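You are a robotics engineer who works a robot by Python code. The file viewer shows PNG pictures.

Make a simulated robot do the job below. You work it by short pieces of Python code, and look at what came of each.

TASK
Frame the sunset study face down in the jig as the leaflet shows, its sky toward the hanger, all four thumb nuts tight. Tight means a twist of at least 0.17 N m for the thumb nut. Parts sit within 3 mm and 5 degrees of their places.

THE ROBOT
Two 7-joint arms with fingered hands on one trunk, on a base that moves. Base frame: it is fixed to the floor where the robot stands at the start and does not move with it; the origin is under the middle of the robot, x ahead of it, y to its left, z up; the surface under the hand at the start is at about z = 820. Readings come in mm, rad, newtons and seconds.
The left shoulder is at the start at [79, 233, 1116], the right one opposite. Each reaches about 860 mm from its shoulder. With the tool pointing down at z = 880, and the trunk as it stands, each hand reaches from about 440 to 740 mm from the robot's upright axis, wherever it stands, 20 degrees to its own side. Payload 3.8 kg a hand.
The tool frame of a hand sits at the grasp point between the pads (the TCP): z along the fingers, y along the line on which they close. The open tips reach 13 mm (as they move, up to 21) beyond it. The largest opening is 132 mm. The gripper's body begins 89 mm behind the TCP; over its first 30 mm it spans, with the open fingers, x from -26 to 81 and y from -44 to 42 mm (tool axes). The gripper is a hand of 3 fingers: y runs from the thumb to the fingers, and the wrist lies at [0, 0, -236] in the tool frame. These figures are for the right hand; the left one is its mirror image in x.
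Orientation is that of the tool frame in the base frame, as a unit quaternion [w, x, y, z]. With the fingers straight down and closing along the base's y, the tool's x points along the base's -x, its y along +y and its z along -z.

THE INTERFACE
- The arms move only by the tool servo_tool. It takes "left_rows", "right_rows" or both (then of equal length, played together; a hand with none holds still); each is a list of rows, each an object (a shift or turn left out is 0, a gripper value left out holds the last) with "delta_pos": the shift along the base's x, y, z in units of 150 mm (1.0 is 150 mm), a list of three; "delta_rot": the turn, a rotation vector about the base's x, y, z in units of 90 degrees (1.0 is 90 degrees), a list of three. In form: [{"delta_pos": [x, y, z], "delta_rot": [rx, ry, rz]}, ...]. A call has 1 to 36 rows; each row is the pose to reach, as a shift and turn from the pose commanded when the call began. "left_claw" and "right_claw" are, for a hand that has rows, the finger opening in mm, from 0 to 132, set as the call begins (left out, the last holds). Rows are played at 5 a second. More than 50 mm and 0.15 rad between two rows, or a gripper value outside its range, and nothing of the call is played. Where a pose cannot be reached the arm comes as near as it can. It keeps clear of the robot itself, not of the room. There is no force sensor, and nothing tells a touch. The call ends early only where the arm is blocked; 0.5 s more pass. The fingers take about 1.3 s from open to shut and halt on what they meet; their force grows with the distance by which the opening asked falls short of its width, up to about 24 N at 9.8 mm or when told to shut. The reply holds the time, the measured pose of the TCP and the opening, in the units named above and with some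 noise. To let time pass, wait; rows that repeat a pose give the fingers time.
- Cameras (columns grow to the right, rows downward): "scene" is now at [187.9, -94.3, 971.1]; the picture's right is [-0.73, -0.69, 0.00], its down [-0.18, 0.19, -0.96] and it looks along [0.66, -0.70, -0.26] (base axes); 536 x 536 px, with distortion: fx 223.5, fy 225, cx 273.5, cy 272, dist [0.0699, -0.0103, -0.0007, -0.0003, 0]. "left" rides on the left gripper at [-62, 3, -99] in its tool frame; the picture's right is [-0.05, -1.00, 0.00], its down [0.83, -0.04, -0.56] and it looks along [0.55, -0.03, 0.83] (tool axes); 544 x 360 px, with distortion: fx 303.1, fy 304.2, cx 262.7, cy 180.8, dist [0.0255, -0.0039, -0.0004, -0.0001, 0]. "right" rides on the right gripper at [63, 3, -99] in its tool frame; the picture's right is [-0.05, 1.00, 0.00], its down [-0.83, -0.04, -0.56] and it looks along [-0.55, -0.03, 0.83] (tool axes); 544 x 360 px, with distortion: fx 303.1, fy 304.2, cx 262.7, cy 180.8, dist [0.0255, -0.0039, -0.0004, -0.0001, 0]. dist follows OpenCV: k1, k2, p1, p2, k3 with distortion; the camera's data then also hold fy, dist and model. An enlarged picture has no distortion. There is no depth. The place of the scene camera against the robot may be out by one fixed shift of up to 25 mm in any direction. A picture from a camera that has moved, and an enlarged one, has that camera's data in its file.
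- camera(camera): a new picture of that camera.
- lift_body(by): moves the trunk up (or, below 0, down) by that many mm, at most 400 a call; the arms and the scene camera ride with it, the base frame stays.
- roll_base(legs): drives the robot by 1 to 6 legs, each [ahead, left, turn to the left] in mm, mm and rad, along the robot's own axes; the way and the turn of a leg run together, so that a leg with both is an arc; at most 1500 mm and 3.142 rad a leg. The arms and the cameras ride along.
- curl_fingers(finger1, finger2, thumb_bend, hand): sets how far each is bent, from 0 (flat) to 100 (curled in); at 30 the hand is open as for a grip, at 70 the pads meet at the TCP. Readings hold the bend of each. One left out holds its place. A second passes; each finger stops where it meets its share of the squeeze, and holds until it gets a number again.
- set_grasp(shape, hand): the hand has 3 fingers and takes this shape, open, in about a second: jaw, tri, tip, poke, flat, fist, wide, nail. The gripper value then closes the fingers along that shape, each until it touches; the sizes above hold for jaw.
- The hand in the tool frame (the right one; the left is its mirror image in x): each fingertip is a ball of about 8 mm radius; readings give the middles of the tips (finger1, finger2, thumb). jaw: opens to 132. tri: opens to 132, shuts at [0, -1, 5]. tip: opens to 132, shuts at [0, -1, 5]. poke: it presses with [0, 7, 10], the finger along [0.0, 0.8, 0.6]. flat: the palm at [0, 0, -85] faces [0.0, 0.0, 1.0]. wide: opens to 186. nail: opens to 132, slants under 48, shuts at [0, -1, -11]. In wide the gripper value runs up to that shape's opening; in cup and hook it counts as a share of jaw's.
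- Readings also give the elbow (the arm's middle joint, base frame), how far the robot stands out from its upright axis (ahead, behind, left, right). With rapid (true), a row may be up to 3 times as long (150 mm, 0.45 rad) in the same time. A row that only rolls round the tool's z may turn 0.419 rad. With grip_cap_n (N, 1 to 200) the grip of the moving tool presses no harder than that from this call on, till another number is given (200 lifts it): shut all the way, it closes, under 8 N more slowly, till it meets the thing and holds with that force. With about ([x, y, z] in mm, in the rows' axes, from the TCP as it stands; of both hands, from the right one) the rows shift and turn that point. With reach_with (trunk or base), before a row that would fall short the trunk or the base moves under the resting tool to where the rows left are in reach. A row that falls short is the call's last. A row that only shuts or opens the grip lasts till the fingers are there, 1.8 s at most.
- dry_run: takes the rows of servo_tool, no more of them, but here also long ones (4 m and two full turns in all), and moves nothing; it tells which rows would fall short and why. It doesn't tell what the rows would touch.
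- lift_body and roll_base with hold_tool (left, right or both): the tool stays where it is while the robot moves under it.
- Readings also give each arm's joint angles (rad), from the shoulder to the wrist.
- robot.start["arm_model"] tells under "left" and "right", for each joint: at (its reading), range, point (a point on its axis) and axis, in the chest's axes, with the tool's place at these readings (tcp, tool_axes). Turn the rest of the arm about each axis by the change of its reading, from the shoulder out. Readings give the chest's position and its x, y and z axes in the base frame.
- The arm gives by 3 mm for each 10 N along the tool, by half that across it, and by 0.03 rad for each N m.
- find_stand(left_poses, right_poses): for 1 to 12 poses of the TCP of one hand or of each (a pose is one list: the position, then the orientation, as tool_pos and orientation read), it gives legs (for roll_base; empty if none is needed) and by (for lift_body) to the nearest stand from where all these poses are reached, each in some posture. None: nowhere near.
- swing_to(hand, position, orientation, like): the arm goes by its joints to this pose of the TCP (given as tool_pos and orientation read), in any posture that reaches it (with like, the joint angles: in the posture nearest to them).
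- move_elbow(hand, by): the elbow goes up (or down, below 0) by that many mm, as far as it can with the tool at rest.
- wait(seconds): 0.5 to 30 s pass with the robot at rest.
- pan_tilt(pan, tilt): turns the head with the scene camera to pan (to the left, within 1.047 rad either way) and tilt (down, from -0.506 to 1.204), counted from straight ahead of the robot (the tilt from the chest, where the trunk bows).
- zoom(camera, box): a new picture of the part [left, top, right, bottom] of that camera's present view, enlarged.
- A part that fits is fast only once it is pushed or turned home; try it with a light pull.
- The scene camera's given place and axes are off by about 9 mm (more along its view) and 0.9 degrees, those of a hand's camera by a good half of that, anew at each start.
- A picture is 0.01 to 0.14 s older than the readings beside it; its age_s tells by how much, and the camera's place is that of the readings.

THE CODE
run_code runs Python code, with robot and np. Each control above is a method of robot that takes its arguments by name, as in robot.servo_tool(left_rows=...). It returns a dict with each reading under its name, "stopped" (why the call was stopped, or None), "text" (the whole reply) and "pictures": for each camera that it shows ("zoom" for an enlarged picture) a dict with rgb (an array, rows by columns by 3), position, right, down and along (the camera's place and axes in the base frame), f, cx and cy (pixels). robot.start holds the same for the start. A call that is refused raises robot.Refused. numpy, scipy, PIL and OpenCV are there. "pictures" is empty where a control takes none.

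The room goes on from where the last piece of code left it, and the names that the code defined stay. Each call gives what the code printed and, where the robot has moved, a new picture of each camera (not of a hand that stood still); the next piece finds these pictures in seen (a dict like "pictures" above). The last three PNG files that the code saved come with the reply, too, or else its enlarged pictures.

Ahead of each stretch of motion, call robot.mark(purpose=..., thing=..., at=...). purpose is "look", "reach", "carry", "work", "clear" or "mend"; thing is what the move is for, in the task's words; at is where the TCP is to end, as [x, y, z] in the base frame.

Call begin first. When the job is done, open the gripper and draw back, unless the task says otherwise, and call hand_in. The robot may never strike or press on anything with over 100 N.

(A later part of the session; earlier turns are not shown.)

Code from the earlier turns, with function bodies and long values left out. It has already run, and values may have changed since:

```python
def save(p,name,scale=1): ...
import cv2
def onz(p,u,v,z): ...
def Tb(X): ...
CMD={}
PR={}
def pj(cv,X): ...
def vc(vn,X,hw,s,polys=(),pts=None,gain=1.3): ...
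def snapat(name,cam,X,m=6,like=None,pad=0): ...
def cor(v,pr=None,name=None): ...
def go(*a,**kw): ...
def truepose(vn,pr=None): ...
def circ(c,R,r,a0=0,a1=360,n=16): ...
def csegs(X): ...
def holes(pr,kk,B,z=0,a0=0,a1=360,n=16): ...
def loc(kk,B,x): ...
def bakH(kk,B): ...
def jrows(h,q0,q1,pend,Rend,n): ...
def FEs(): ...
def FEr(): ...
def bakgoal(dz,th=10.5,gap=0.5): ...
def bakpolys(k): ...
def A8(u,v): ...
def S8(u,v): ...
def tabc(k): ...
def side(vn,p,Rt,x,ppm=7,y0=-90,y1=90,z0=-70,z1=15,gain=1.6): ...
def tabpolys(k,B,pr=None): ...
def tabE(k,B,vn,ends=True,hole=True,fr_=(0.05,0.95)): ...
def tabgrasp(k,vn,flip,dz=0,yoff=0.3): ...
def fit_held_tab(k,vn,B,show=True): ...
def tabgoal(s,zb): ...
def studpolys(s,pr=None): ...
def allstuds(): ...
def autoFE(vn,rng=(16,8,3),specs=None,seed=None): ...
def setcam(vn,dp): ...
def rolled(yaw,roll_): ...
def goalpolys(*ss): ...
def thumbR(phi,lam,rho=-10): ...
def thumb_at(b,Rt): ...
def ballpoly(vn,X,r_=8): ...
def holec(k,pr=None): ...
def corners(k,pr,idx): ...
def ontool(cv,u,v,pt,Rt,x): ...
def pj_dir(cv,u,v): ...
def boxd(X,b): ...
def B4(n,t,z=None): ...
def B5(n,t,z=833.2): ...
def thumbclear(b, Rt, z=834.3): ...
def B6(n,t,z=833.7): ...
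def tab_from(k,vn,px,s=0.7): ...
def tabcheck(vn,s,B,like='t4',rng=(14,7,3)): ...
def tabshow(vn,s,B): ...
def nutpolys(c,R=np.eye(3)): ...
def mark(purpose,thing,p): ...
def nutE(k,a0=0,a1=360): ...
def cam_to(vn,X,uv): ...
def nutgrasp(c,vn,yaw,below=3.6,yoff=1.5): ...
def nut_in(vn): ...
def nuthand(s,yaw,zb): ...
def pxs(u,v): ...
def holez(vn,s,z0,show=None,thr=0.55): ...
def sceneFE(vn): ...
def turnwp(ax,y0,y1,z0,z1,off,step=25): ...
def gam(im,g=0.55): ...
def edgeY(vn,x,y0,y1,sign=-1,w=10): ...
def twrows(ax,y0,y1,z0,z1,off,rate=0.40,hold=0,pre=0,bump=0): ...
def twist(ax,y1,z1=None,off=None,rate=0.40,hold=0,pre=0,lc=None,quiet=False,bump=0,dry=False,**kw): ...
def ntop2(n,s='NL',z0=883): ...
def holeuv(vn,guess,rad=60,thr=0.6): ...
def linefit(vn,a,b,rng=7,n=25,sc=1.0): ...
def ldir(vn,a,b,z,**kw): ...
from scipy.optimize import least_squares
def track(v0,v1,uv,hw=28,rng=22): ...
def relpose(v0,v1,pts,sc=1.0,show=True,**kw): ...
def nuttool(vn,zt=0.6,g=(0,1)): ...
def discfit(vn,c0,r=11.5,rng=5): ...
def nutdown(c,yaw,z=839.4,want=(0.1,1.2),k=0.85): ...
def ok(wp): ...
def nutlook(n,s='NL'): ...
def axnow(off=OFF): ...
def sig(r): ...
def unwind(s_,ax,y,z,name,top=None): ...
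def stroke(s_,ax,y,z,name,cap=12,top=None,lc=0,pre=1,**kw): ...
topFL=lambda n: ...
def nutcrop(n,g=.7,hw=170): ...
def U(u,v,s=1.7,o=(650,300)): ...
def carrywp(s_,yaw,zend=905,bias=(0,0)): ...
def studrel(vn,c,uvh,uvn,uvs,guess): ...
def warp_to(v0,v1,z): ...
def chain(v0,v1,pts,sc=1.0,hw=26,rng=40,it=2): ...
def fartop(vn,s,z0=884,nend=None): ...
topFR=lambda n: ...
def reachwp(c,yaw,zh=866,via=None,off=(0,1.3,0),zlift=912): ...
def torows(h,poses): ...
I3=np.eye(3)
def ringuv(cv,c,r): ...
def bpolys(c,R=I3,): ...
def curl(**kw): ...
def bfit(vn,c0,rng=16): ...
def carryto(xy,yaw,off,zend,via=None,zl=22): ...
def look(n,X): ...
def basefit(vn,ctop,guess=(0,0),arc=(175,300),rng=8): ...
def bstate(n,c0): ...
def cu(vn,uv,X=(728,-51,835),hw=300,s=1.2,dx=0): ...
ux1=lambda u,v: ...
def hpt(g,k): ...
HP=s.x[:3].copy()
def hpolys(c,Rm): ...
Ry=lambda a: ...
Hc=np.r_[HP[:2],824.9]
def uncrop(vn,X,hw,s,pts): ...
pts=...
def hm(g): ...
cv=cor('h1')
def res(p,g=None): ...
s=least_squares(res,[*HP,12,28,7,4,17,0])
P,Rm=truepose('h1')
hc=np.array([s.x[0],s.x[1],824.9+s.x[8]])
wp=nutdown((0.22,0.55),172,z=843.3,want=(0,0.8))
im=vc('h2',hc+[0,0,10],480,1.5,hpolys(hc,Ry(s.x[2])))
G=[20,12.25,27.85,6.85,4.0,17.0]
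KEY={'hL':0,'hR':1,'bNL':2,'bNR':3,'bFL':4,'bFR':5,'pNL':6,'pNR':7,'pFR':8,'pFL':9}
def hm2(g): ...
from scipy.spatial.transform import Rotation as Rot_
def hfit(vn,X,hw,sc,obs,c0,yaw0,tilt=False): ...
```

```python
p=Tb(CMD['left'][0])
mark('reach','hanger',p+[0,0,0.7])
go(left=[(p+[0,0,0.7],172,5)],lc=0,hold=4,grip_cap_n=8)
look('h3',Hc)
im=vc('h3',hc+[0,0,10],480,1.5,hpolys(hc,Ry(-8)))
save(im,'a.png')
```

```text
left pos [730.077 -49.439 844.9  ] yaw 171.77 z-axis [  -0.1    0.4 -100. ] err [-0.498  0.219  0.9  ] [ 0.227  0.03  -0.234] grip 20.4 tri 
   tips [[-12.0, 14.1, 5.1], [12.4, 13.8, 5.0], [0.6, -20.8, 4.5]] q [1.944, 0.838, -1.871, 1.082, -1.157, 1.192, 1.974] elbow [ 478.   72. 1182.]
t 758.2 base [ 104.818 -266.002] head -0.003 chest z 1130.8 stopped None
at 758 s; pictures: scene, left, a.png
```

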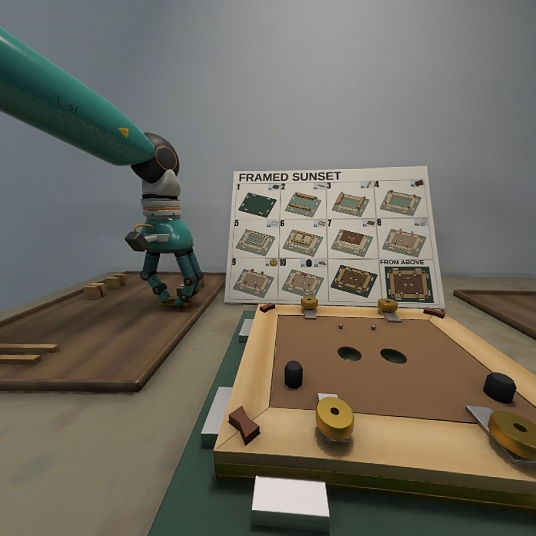

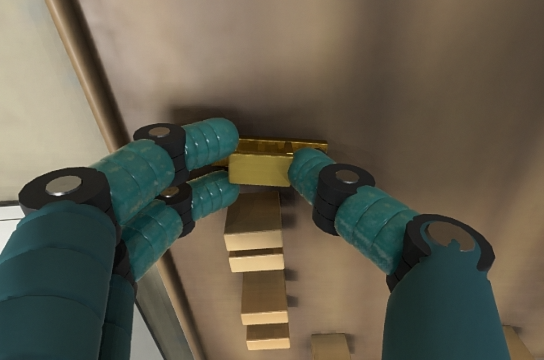

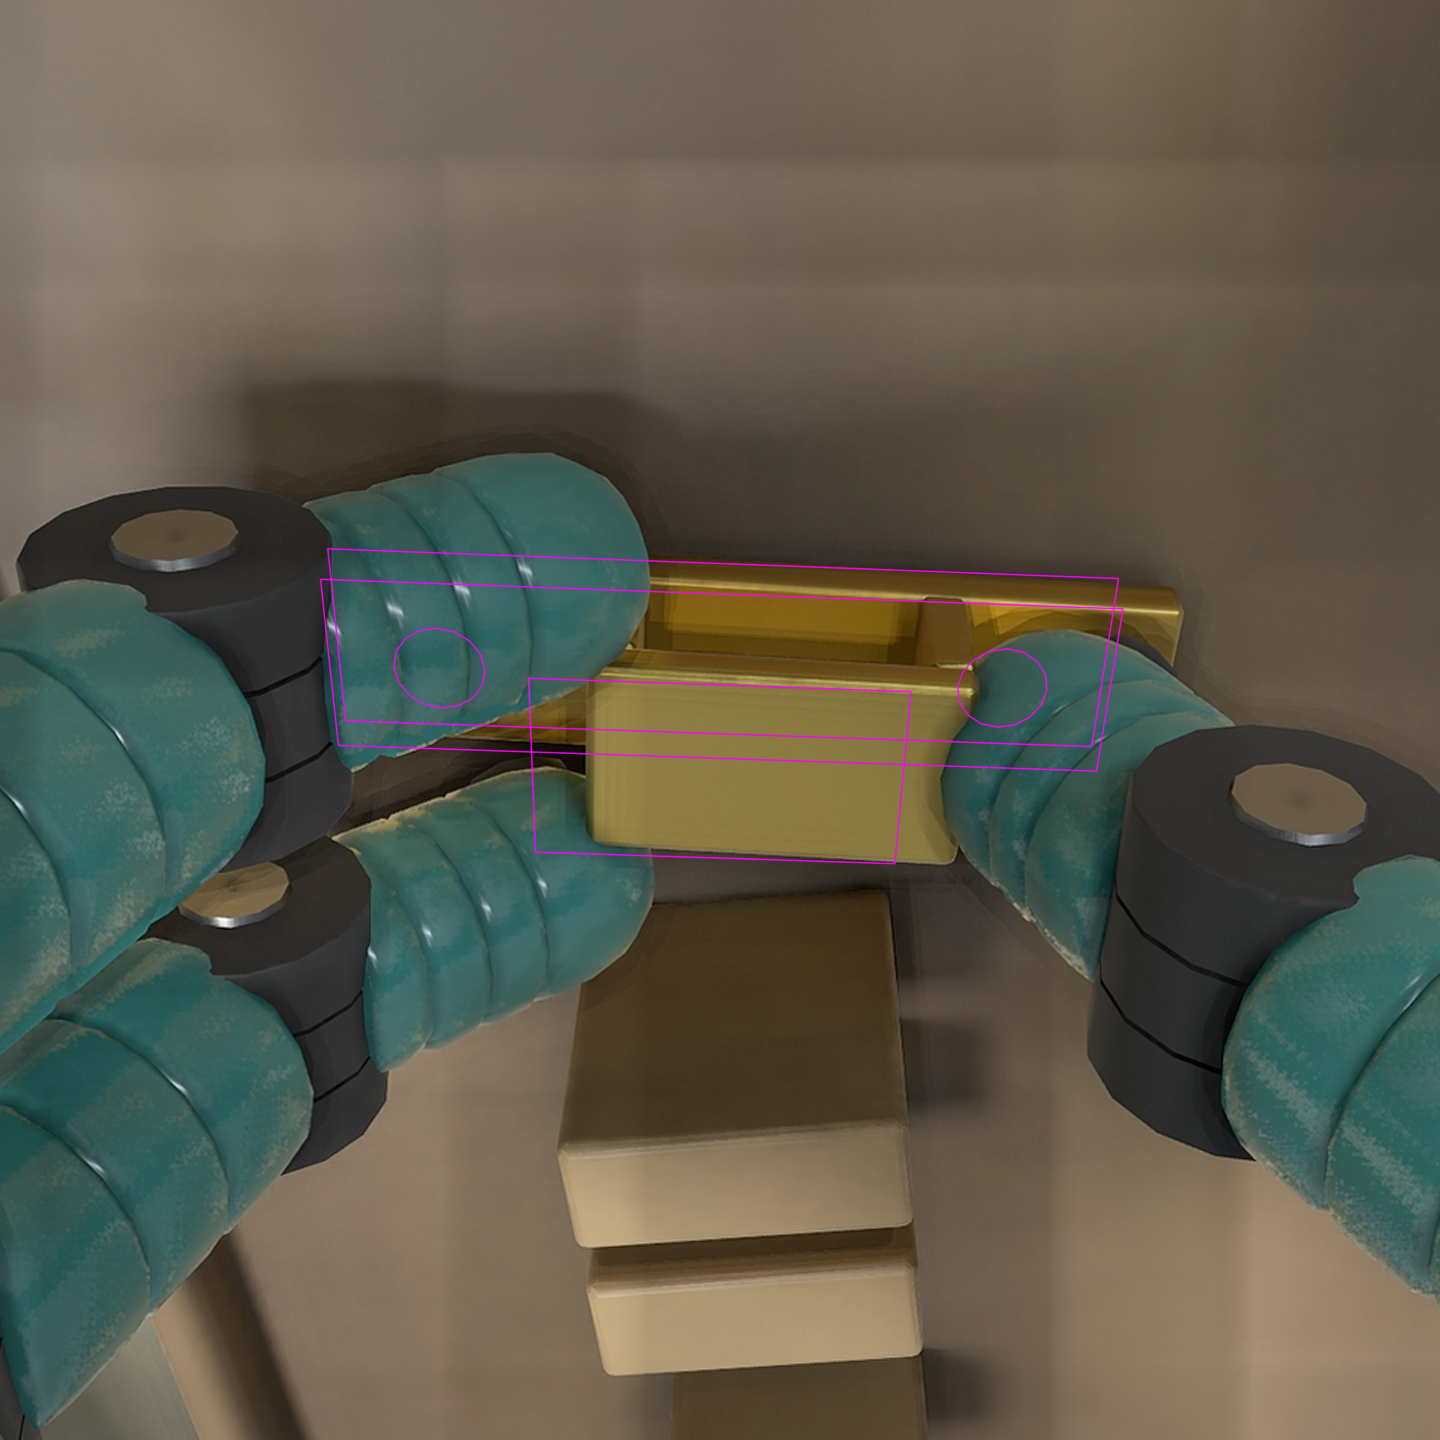

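```python
f=hfit('h3',hc+[0,0,10],480,1.5,dict(bNL=(587,674),bNR=(977,688),bFL=(588,846),bFR=(954,865),pNR=(1183,614)),hc,-8,tilt=True)
HPIN=np.array([[597.8,-335.3],[597.5,-375.2]])
Xc=np.r_[HPIN.mean(0),866]
snapat('hp0','scene',[Xc],m=6);PR['v_hp0']=PR['v_u4s'].copy()
im1=vc('hp0',Xc,180,4,[circ(np.r_[q,z],I3,2.5) for q in HPIN for z in (863.6,869.4)])
im2=vc('h3s',hc+[0,0,10],160,4,hpolys(f[0],f[1]))
save(im1,'a.png');save(im2,'b.png')
```

```text
fit [732.11 -46.23 824.71  -8.77   0.74  -0.02] res [ 1.2 -2.9 -1.   1.6  0.9  1.9 -1.2  1.5  0.1 -2.1  0.1 -0. ]
TCP [731.37 -49.33 843.52] tool: base [ 0.32 -3.05 18.83] top [ 0.29 -2.94  1.83] 
 [[ 1.     0.011 -0.002]
 [ 0.011 -1.     0.006]
 [-0.002 -0.006 -1.   ]]
at 758 s; pictures: a.png, b.png
```

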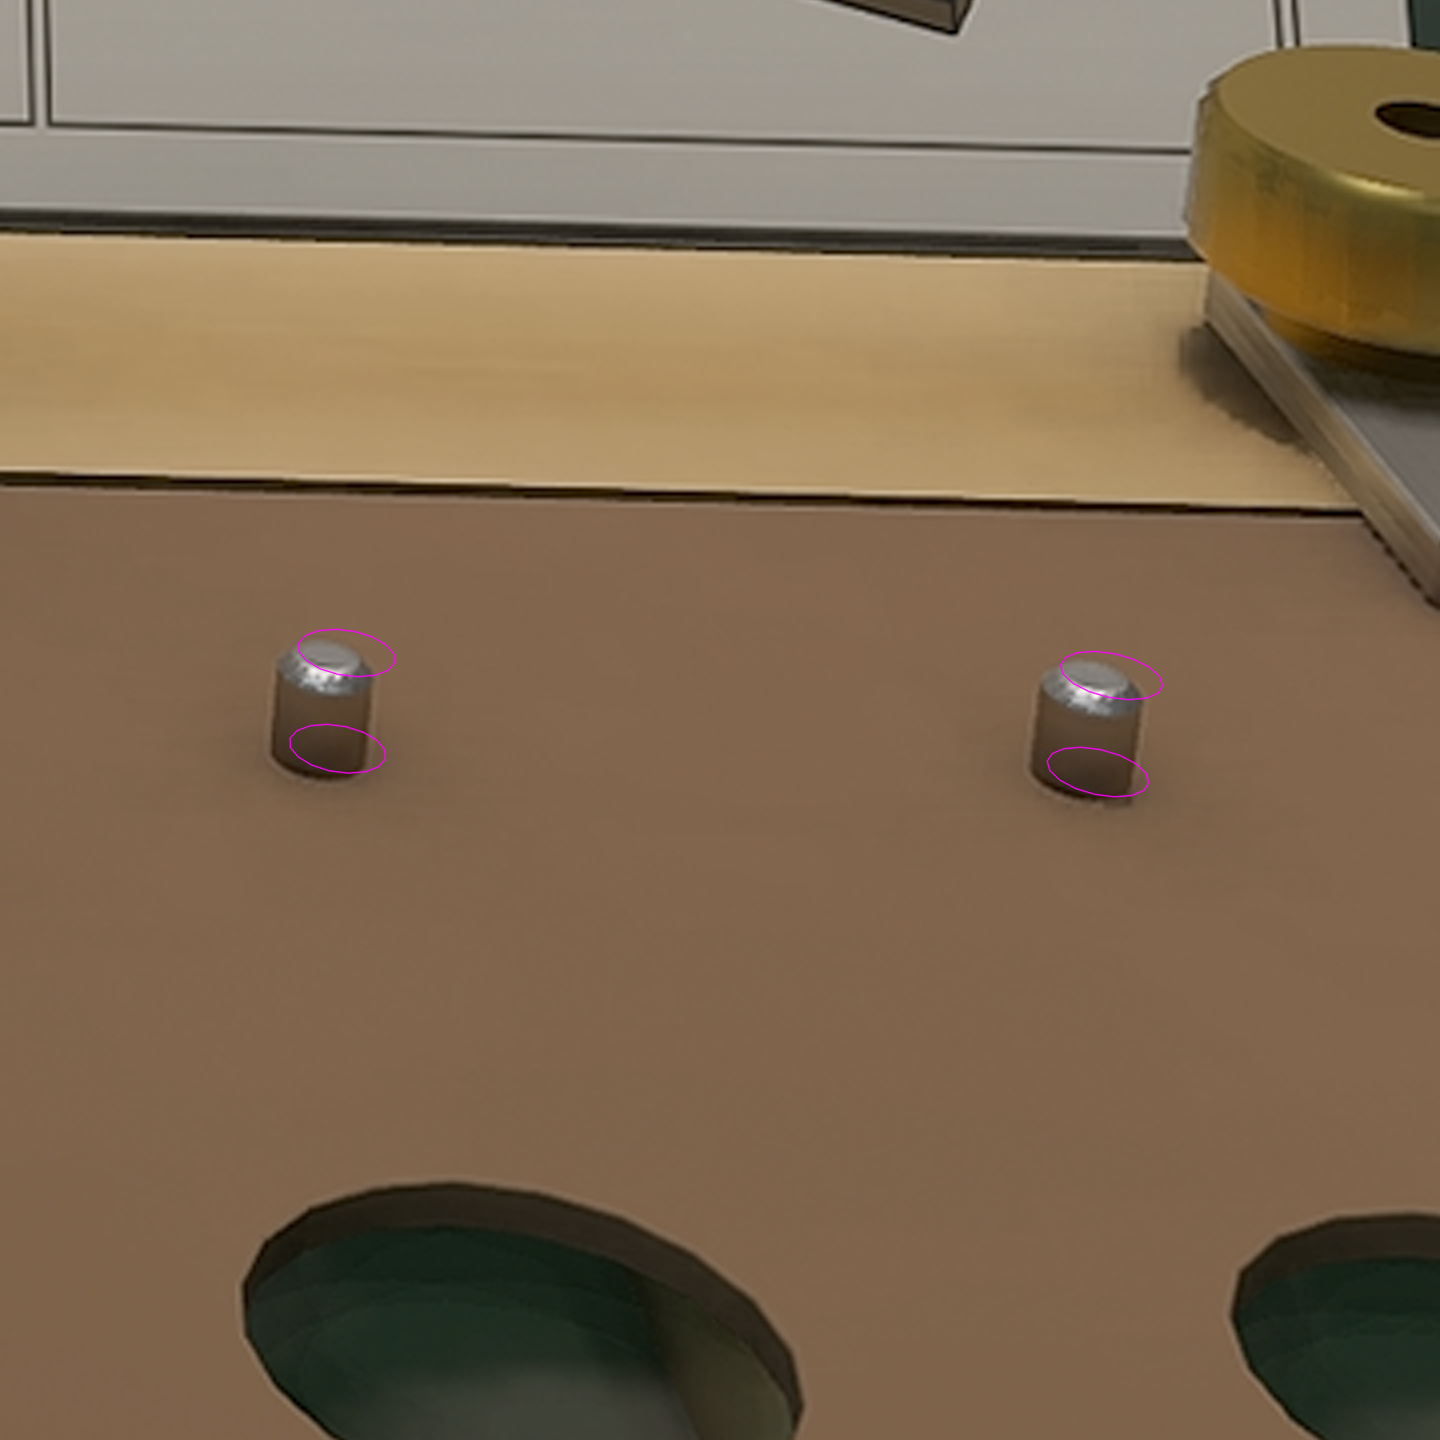

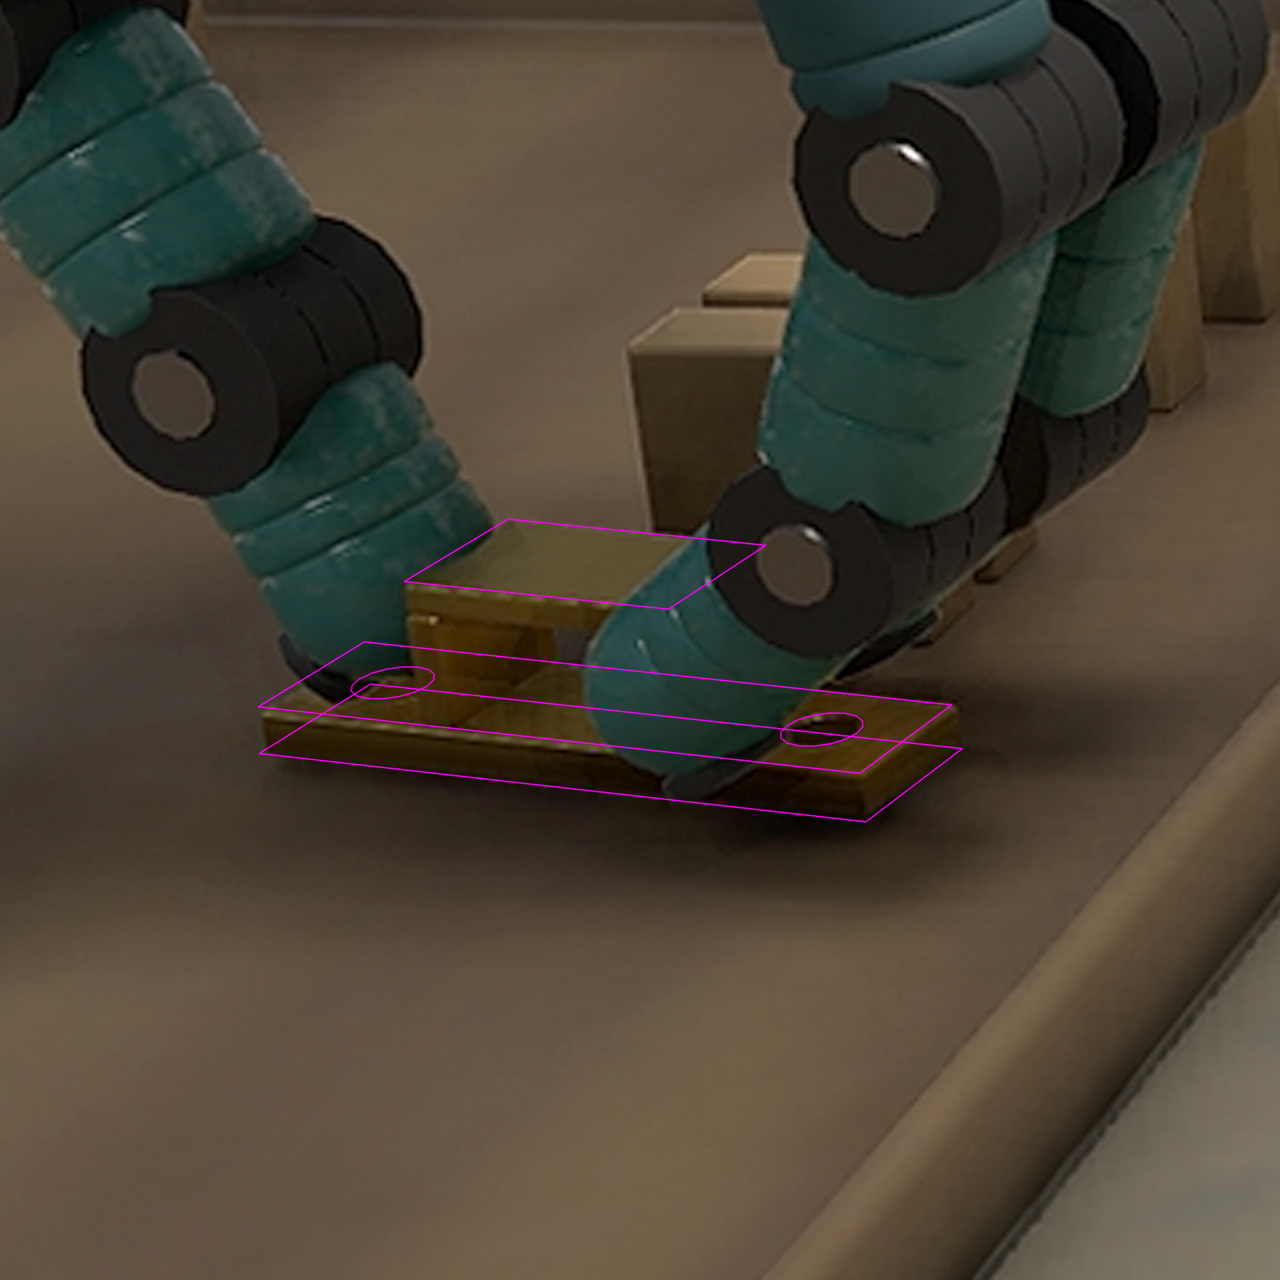

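```python
HPIN=np.array([[597.6,-334.4],[597.4,-374.4]])
off=np.array([0.3,-3.05,0])
wp=carryto(HPIN.mean(0),180.2,off,912,via=(650,-200))
for w in wp: print(w)
print(ok(wp))
if ok(wp):
    mark('carry','hanger',wp[-1][0])
    go(left=wp)
    look('h4',np.r_[HPIN.mean(0),880])
    Pt,Rt=truepose('h4')
    cH=Pt+Rt@f[2];RH=Rt@f[3]
    pinp=[circ(np.r_[q,z],I3,2.5) for q in HPIN for z in (863.6,869.4)]
    save(vc('h4',cH+[0,0,0],480,1.5,hpolys(cH,RH)+pinp),'a.png')
    save(vc('h4s',np.r_[HPIN.mean(0),882],200,3.6,hpolys(cH,RH)+pinp),'b.png')
```

```text
(array([730.575, -49.658, 866.   ]), 172, 9)
(array([720.635, -72.597, 903.   ]), 172.492, 25)
(array([ 650, -200,  918]), 176.1, 40)
(array([ 609.138, -329.924,  920.   ]), 179.708, 40)
(array([ 597.211, -357.451,  912.   ]), 180.2, 15)
True
left pos [ 597.421 -359.939  912.5  ] yaw -179.98 z-axis [  -0.4   -0.3 -100. ] err [ 0.21  -2.488  0.5  ] [-0.158  0.201 -0.179] grip 20.3 tri 
   tips [[-12.0, 14.1, 5.1], [12.4, 13.8, 5.0], [0.6, -20.8, 4.5]] q [2.243, 0.351, -1.831, 1.244, -1.051, 1.201, 2.772] elbow [ 472. -105. 1244.]
t 761.6 base [ 104.818 -266.002] head -0.003 chest z 1135.4 stopped None
at 762 s; pictures: scene, left, a.png, b.png
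```

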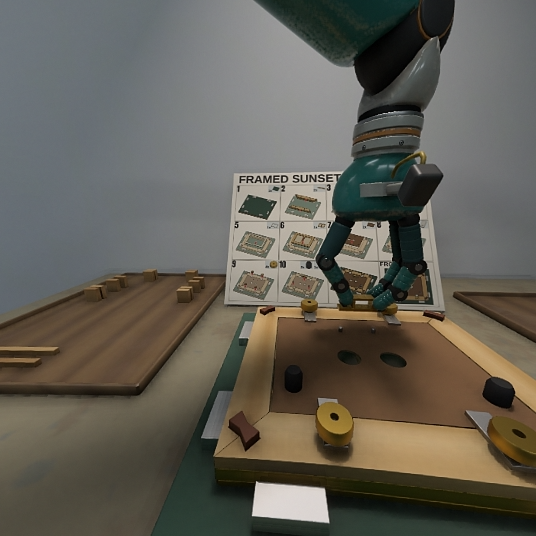

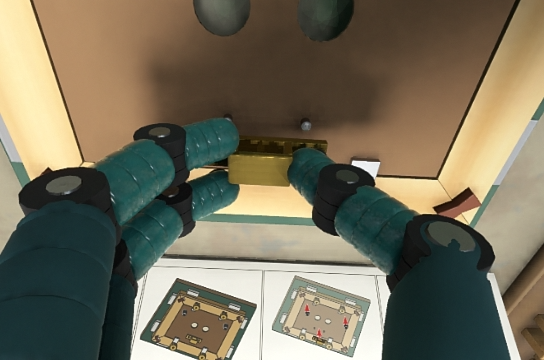

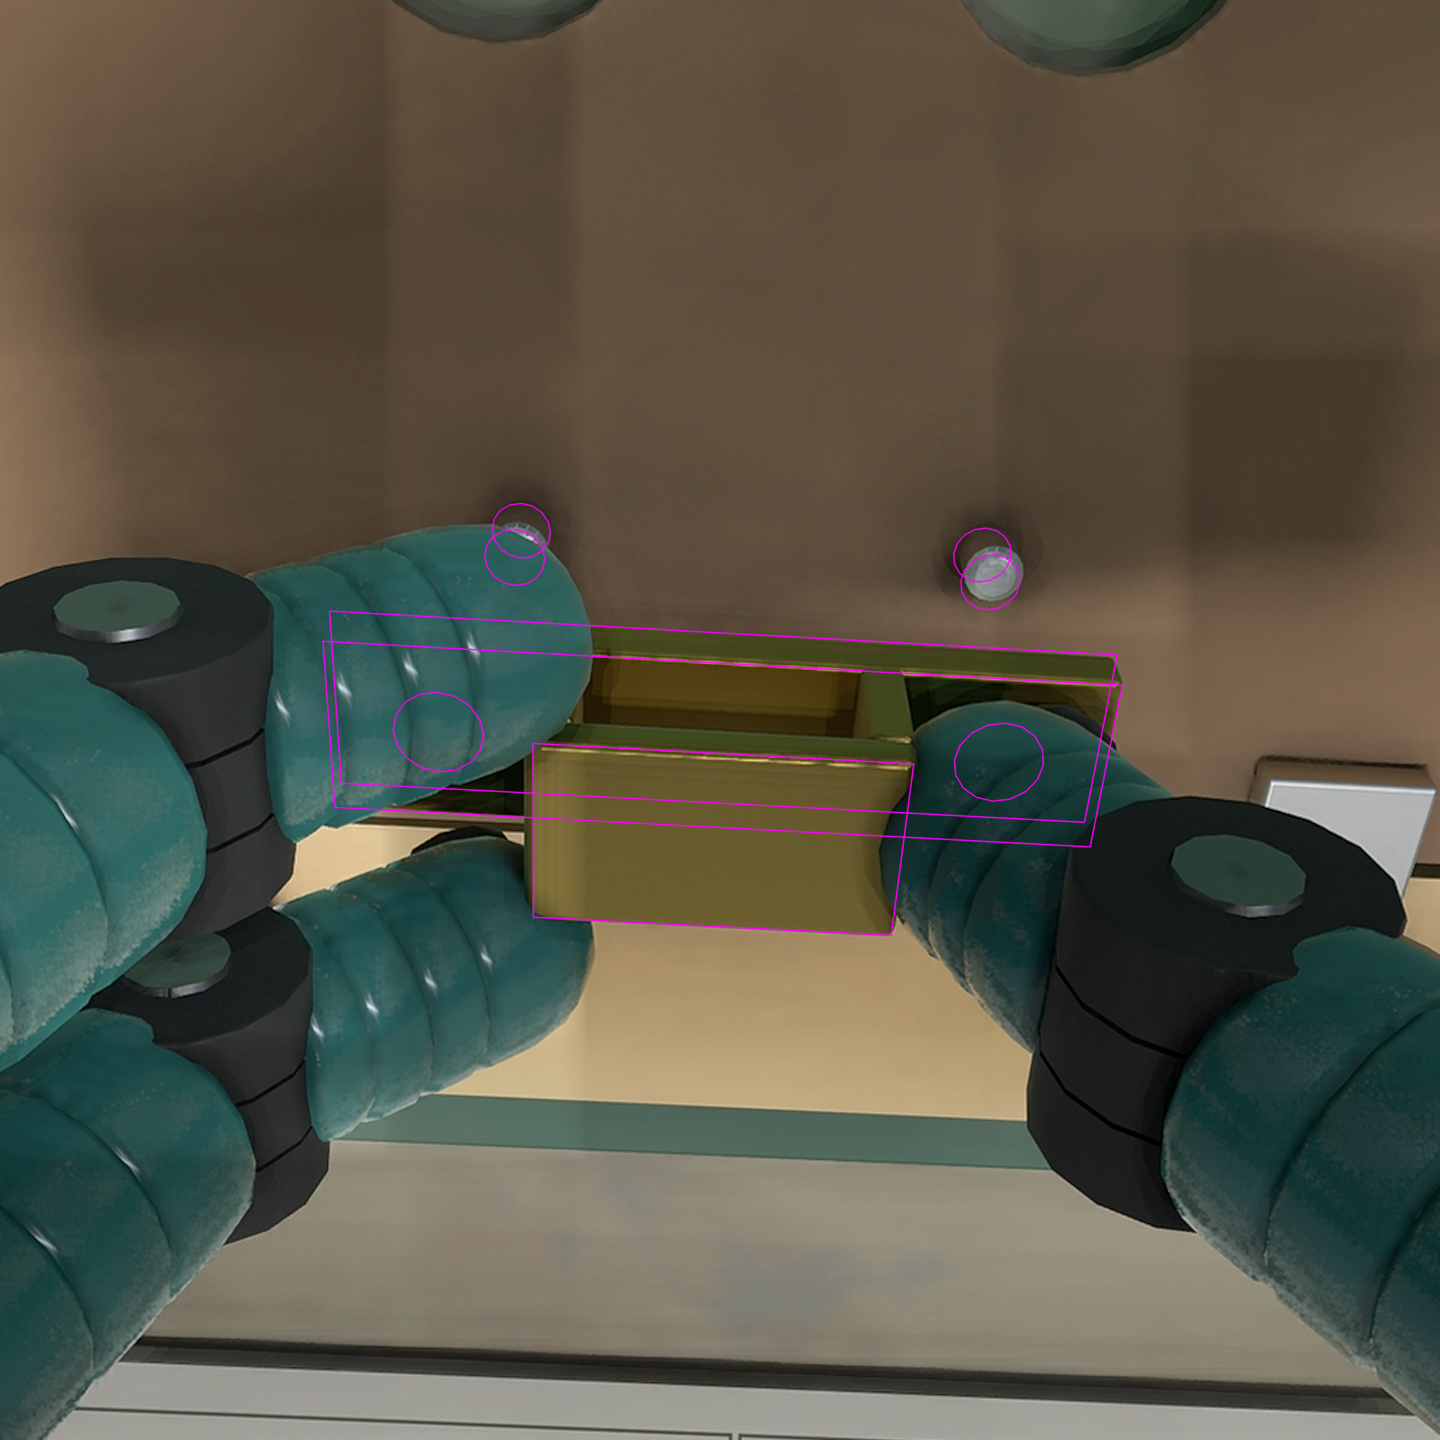

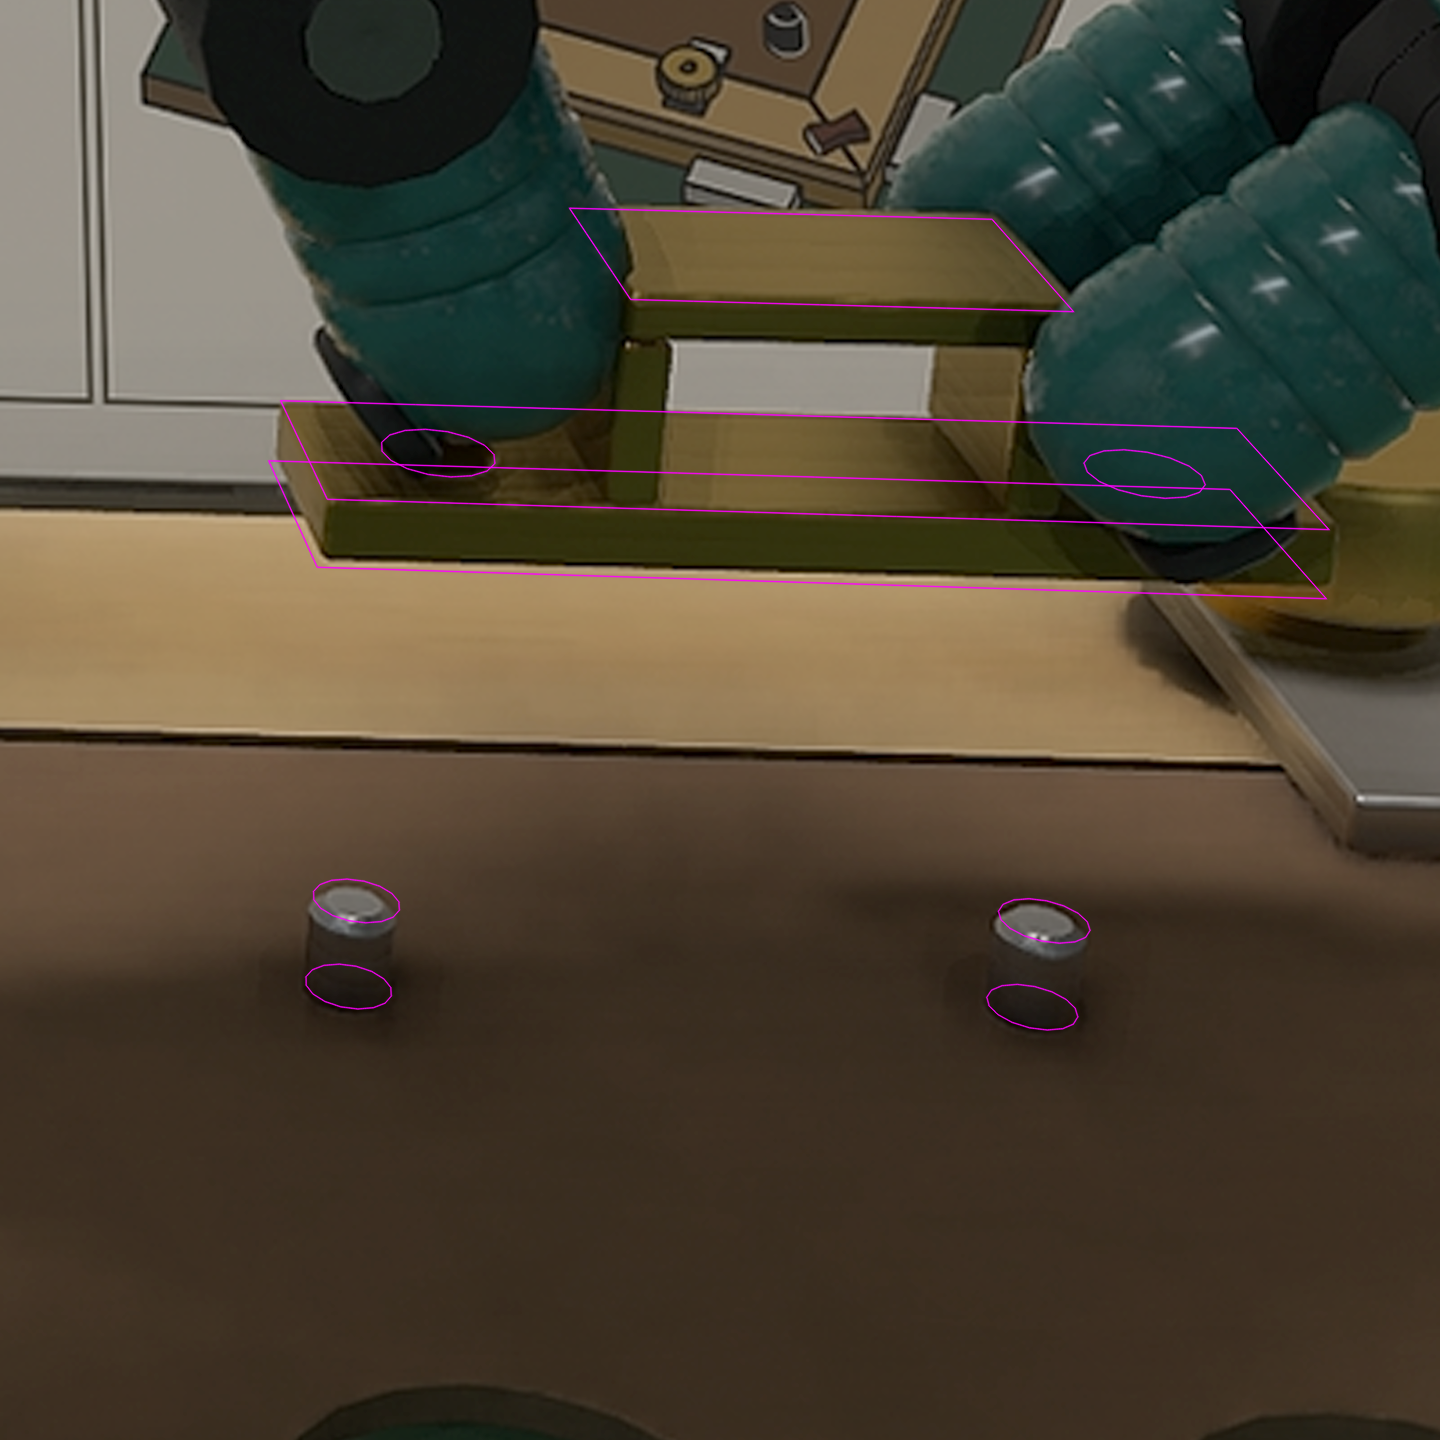

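```python
def hm3(g):
    h,b,p,w,tp,ht=g
    d={}
    for nm,x in (('N',-w),('F',w)):
        for sd,y in (('R',-1),('L',1)):   # L = +T (thumb side)
            d['b'+nm+sd]=[x,y*b,ht];d['p'+nm+sd]=[x,y*p,tp];d['u'+nm+sd]=[x,y*p,0]
    d['hL']=[0,h,tp];d['hR']=[0,-h,tp]
    return d
def joint(vh,oh,vs,os_,c0,g0=(20,12.3,28,7,3.6,16.7),gs=0.3,pin0=None,pinsig=5):
    ph=PR['v_'+vh].copy();cs=cor(vs)
    pin0=np.r_[HPIN.mean(0),-0.3] if pin0 is None else pin0
    def parts(p):
        R_=Ry(p[3])@Rot_.from_rotvec(np.radians([p[4],p[5],0])).as_matrix()
        g=np.r_[20,p[12:17]]
        d={k:p[:3]+R_@np.array(v) for k,v in hm3(g).items()}
        for sd,y in (('R',-20),('L',20)):
            q=np.r_[p[6:8],0]+Ry(p[8])@[0,y,0];d['pin'+sd]=q+[0,0,869.4];d['pb'+sd]=q+[0,0,863.6]
        return d,R_
    def res(p):
        PR['v_'+vh]=ph+np.r_[0,0,0,p[9:12]];ch=cor(vh);d,_=parts(p)
        r=[(pj(ch,np.array([d[k] for k in oh]))-np.array(list(oh.values()))).ravel()/1.5,(pj(cs,np.array([d[k] for k in os_]))-np.array(list(os_.values()))).ravel()/0.8]
        return np.r_[r[0],r[1],p[9:12]/1.5,(p[12:17]-g0[1:])/gs,p[4:6]/3,(p[6:9]-pin0)/pinsig]
    s=least_squares(res,[*c0,-0.3,0,0,*pin0,0,0,0,*g0[1:]]);res(s.x);p=s.x
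    cov=np.linalg.inv(s.jac.T@s.jac)
    a=np.zeros((3,len(p)));a[0,[6,0]]=1,-1;a[1,[7,1]]=1,-1;a[2,[8,3]]=1,-1
    print('hanger',p[:6].round(2),'pins',p[6:9].round(2),'cam',p[9:12].round(2),'geo',p[12:].round(2));print('res',s.fun.round(1))
    print('need',(a@p).round(2),'+-',np.sqrt(np.diag(a@cov@a.T)).round(2))
    P,Rm=truepose(vh);print('TCP',P.round(2),'in tool',(Rm.T@(p[:3]-P)).round(2))
    return p,parts(p)[1]
def UC(vn,X,hw,sc,d): return dict(zip(d,uncrop(vn,X,hw,sc,list(d.values()))))
oh=UC('h4',cH,480,1.5,dict(bNR=(526,746),bNL=(915,766),bFR=(526,917),bFL=(892,937),pNL=(1122,687),uNL=(1117,657),pinL=(996,576),pinR=(522,550)))
os_=UC('h4s',np.r_[HPIN.mean(0),882],200,3.6,dict(pNL=(326,500),uNL=(323,560),pFL=(279,402),pNR=(1337,527),uNR=(1332,587),bNL=(622,298),pinL=(353,903),pinR=(1040,921)))
p4,R4=joint('h4',oh,'h4s',os_,cH)
print(Tb(CMD['left'][0]))
```

```text
hanger [ 599.29 -357.5   893.88   -0.62    0.1     1.69] pins [ 597.31 -354.14   -0.28] cam [-0.28  0.39  0.05] geo [12.46 28.02  6.79  3.78 16.46]
res [ 0.  -0.4  0.7  0.2  0.2  0.5  0.2 -0.   0.4 -1.1 -1.5  0.9  0.3 -0.3 -0.6  0.2 -0.  -0.6 -0.7 -0.3 -0.1  0.7  0.7 -0.2 -0.6  0.4  0.9 -0.1 -0.3
 -0.4  0.1  0.3 -0.2  0.3  0.   0.5  0.1 -0.7  0.6 -0.8  0.   0.6 -0.   0.1  0. ]
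need [-1.98  3.36  0.34] +- [0.25 0.11 0.44]
TCP [ 598.93 -360.38  912.86] in tool [ 0.41 -2.88 18.98]
[ 597.211 -357.451  912.   ]
at 762 s; pictures: none, as the robot has not moved
```

```python
q=np.array([595.4,-355.7,890.5])
mark('carry','hanger',q)
go(left=[(q+[0,0,8],180.5,9),(q,180.5,6)])
def hshow(n):
    global cH,RH
    look(n,np.r_[HPIN.mean(0),875])
    Pt,Rt=truepose(n);cH=Pt+Rt@np.array([0.41,-2.88,18.98]);RH=Rt@f[3]
    pinp=[circ(np.r_[q,z],I3,2.5) for q in HPIN for z in (863.6,869.4)]
    save(vc(n,cH,480,1.5,hpolys(cH,RH)+pinp),'a.png')
    save(vc(n+'s',np.r_[HPIN.mean(0),875],200,3.6,pinp),'b.png')
HPIN=np.array([[597.41,-334.14],[597.21,-374.14]])
hshow('h5')
```

```text
left pos [ 595.472 -355.878  892.8  ] yaw -179.51 z-axis [  -0.2   -0.2 -100. ] err [ 0.072 -0.178  2.3  ] [-0.136  0.089 -0.007] grip 20.3 tri 
   tips [[-12.0, 14.1, 5.1], [12.4, 13.8, 5.0], [0.6, -20.8, 4.5]] q [2.218, 0.344, -1.852, 1.267, -1.072, 1.159, 2.798] elbow [ 479. -101. 1234.]
t 762.8 base [ 104.818 -266.002] head -0.003 chest z 1135.4 stopped None
at 763 s; pictures: scene, left, a.png, b.png
```

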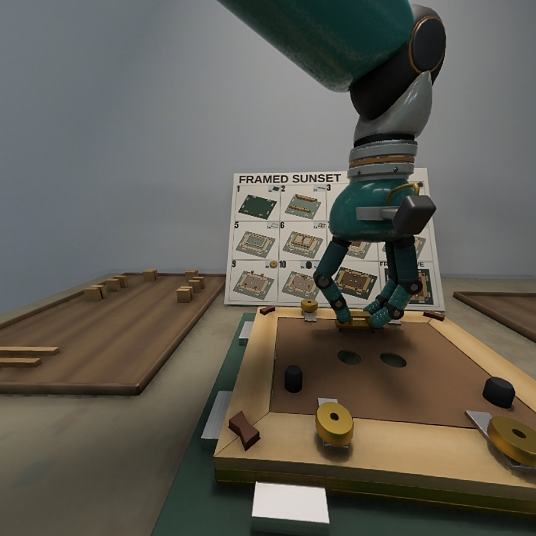

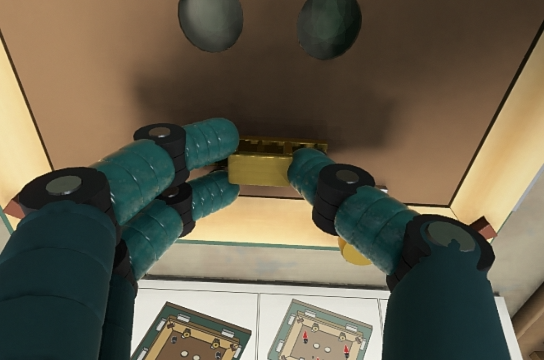

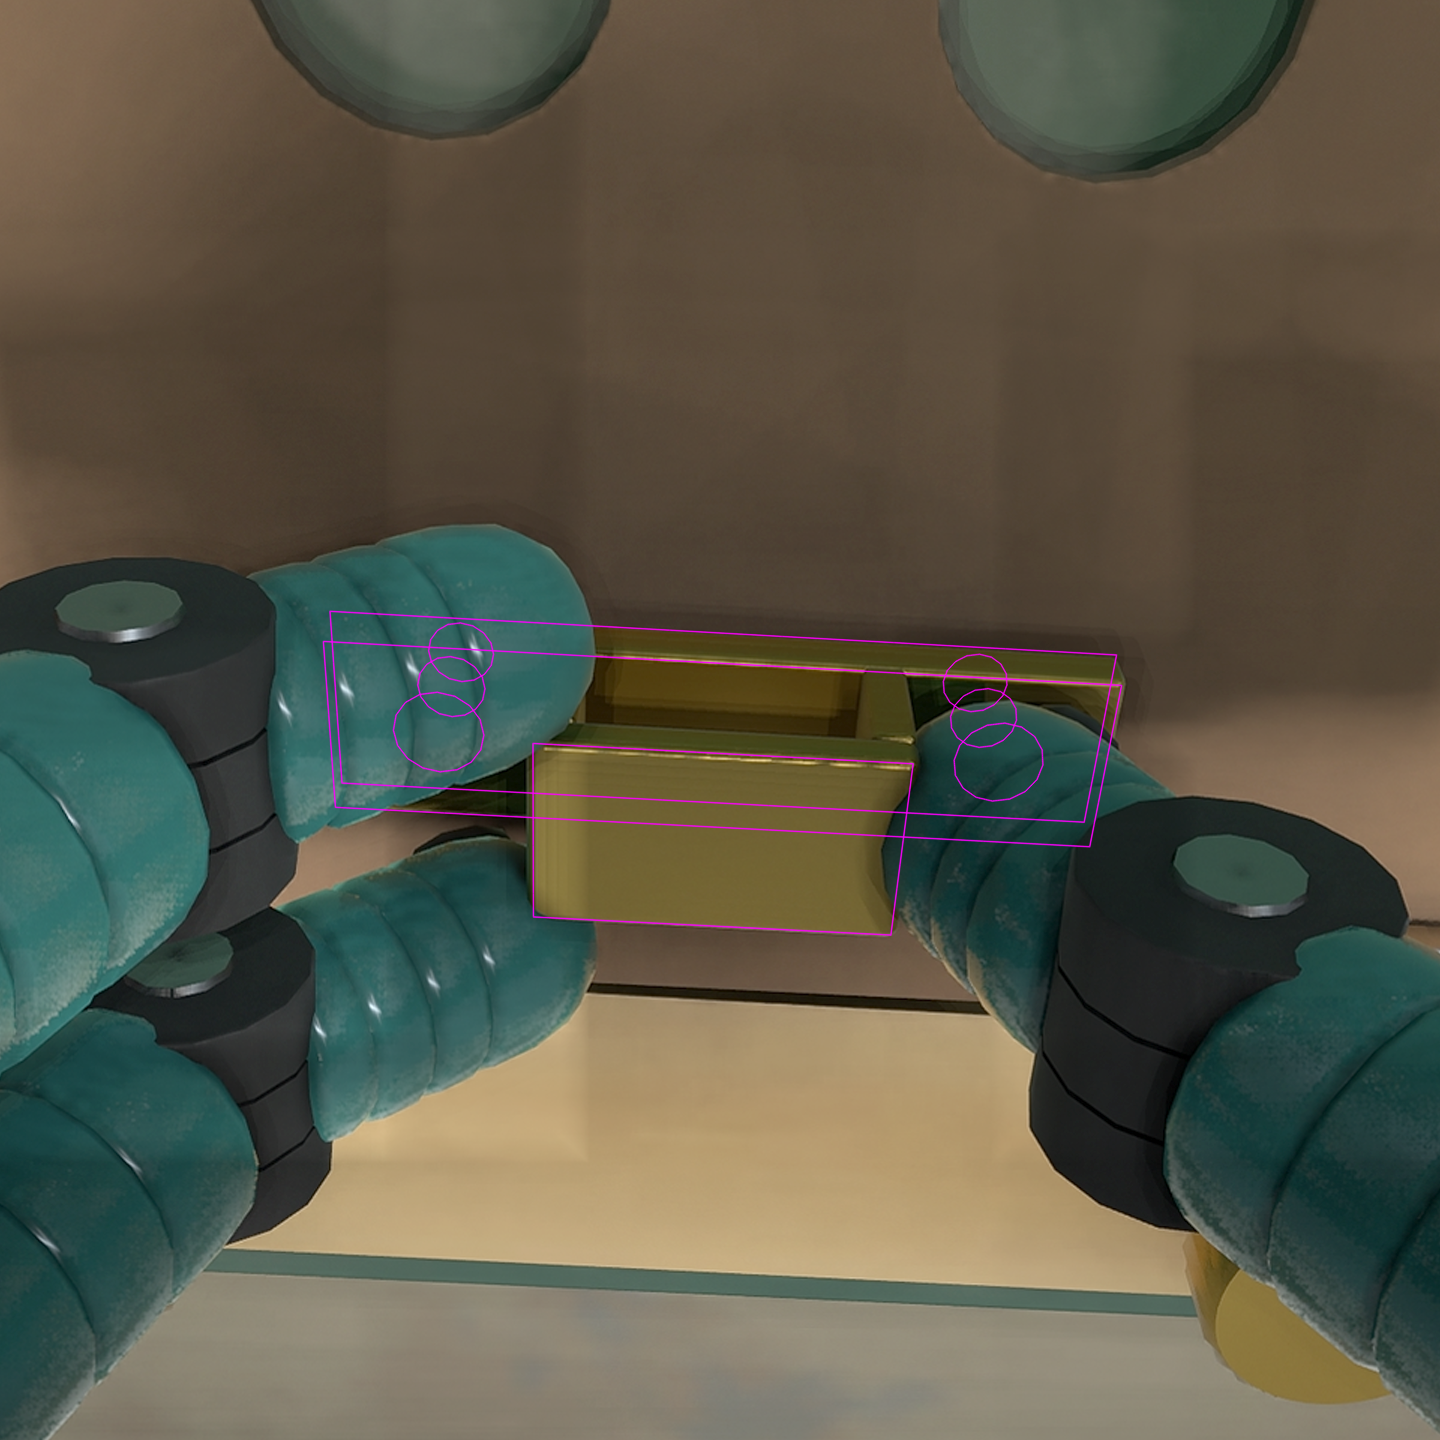

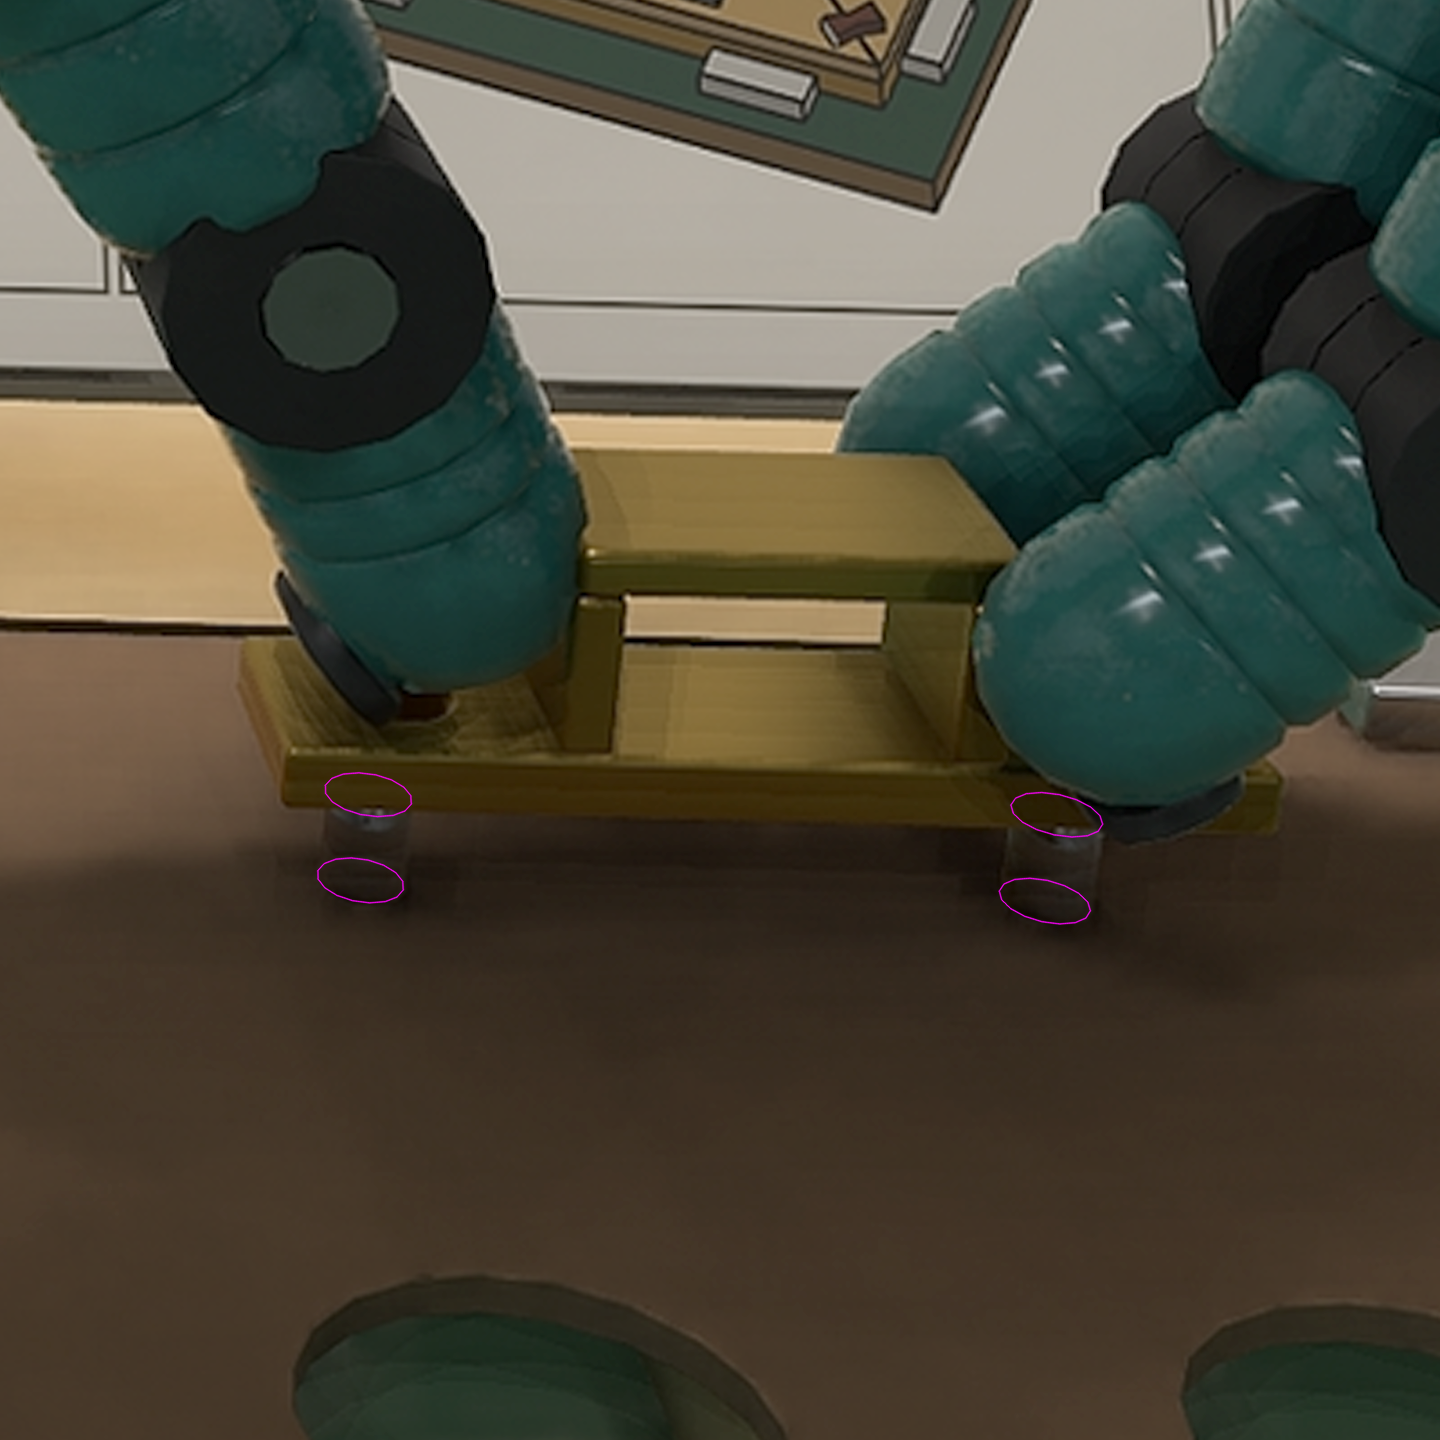

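```python
cv=cor('h4');print(cv['rgb'].shape)
print(onz(cv,221*4,10*4,863.6),onz(cv,326*4,14*4,863.6))
```

```text
(1423, 2139, 3)
[ 549.296 -374.962  863.6  ] [ 548.455 -329.667  863.6  ]
at 763 s; pictures: none, as the robot has not moved
```

```python
from scipy.ndimage import map_coordinates
def holeedges(vn,c,r,rg):
    cv=cor(vn);im=cv2.GaussianBlur(cv['rgb'].astype(np.float32),(0,0),1.0);a=np.radians(np.arange(0,360,5))
    ring=lambda rr:pj(cv,np.r_[c,863.6]+rr*np.c_[np.cos(a),np.sin(a),0*a])
    U=ring(r);N_=ring(r+.1)-U;N_/=np.linalg.norm(N_,axis=1)[:,None];o=np.arange(-rg-1,rg+1.01,.25)
    P=U[:,None]+o[None,:,None]*N_[:,None]
    Gm=np.stack([map_coordinates(im[...,k],[P[...,1],P[...,0]],order=1) for k in range(3)],-1)
    ch=(Gm[...,0]-Gm[...,1])  # brown vs green
    g=ch[:,4:]-ch[:,:-4];k=g.argmax(1);T=U+o[2:-2][k][:,None]*N_
    good=(P[:,:,1].min(1)>2)
    return T[good]
def holefit(vn,c,r=12):
    for rg in (25,8,4):
        T=holeedges(vn,c,r,rg);cv=cor(vn);X=np.array([onz(cv,u,v,863.6)[:2] for u,v in T])
        s=least_squares(lambda p:np.linalg.norm(X-p[:2],axis=1)-p[2],[*c,r],loss='cauchy',f_scale=.15);c=s.x[:2];r=s.x[2]
    return s.x,np.median(abs(s.fun)),len(T)
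for vn in ('h4','h5'):
    for c in ((551,-376),(551,-331)): print(vn,holefit(vn,np.array(c,float)))
    print(truepose(vn)[0])
```

```text
h4 (array([ 550.591, -375.833,   12.087]), np.float64(0.17936742363034597), 45)
h4 (array([ 547.426, -332.345,   11.903]), np.float64(0.03475231927251077), 44)
[ 598.927 -360.379  912.86 ]
h5 (array([ 547.915, -375.284,   11.995]), np.float64(0.03423843222844791), 46)
h5 (array([ 548.086, -331.365,   11.742]), np.float64(0.08654149305625225), 53)
[ 596.496 -356.846  892.045]
at 763 s; pictures: none, as the robot has not moved
```

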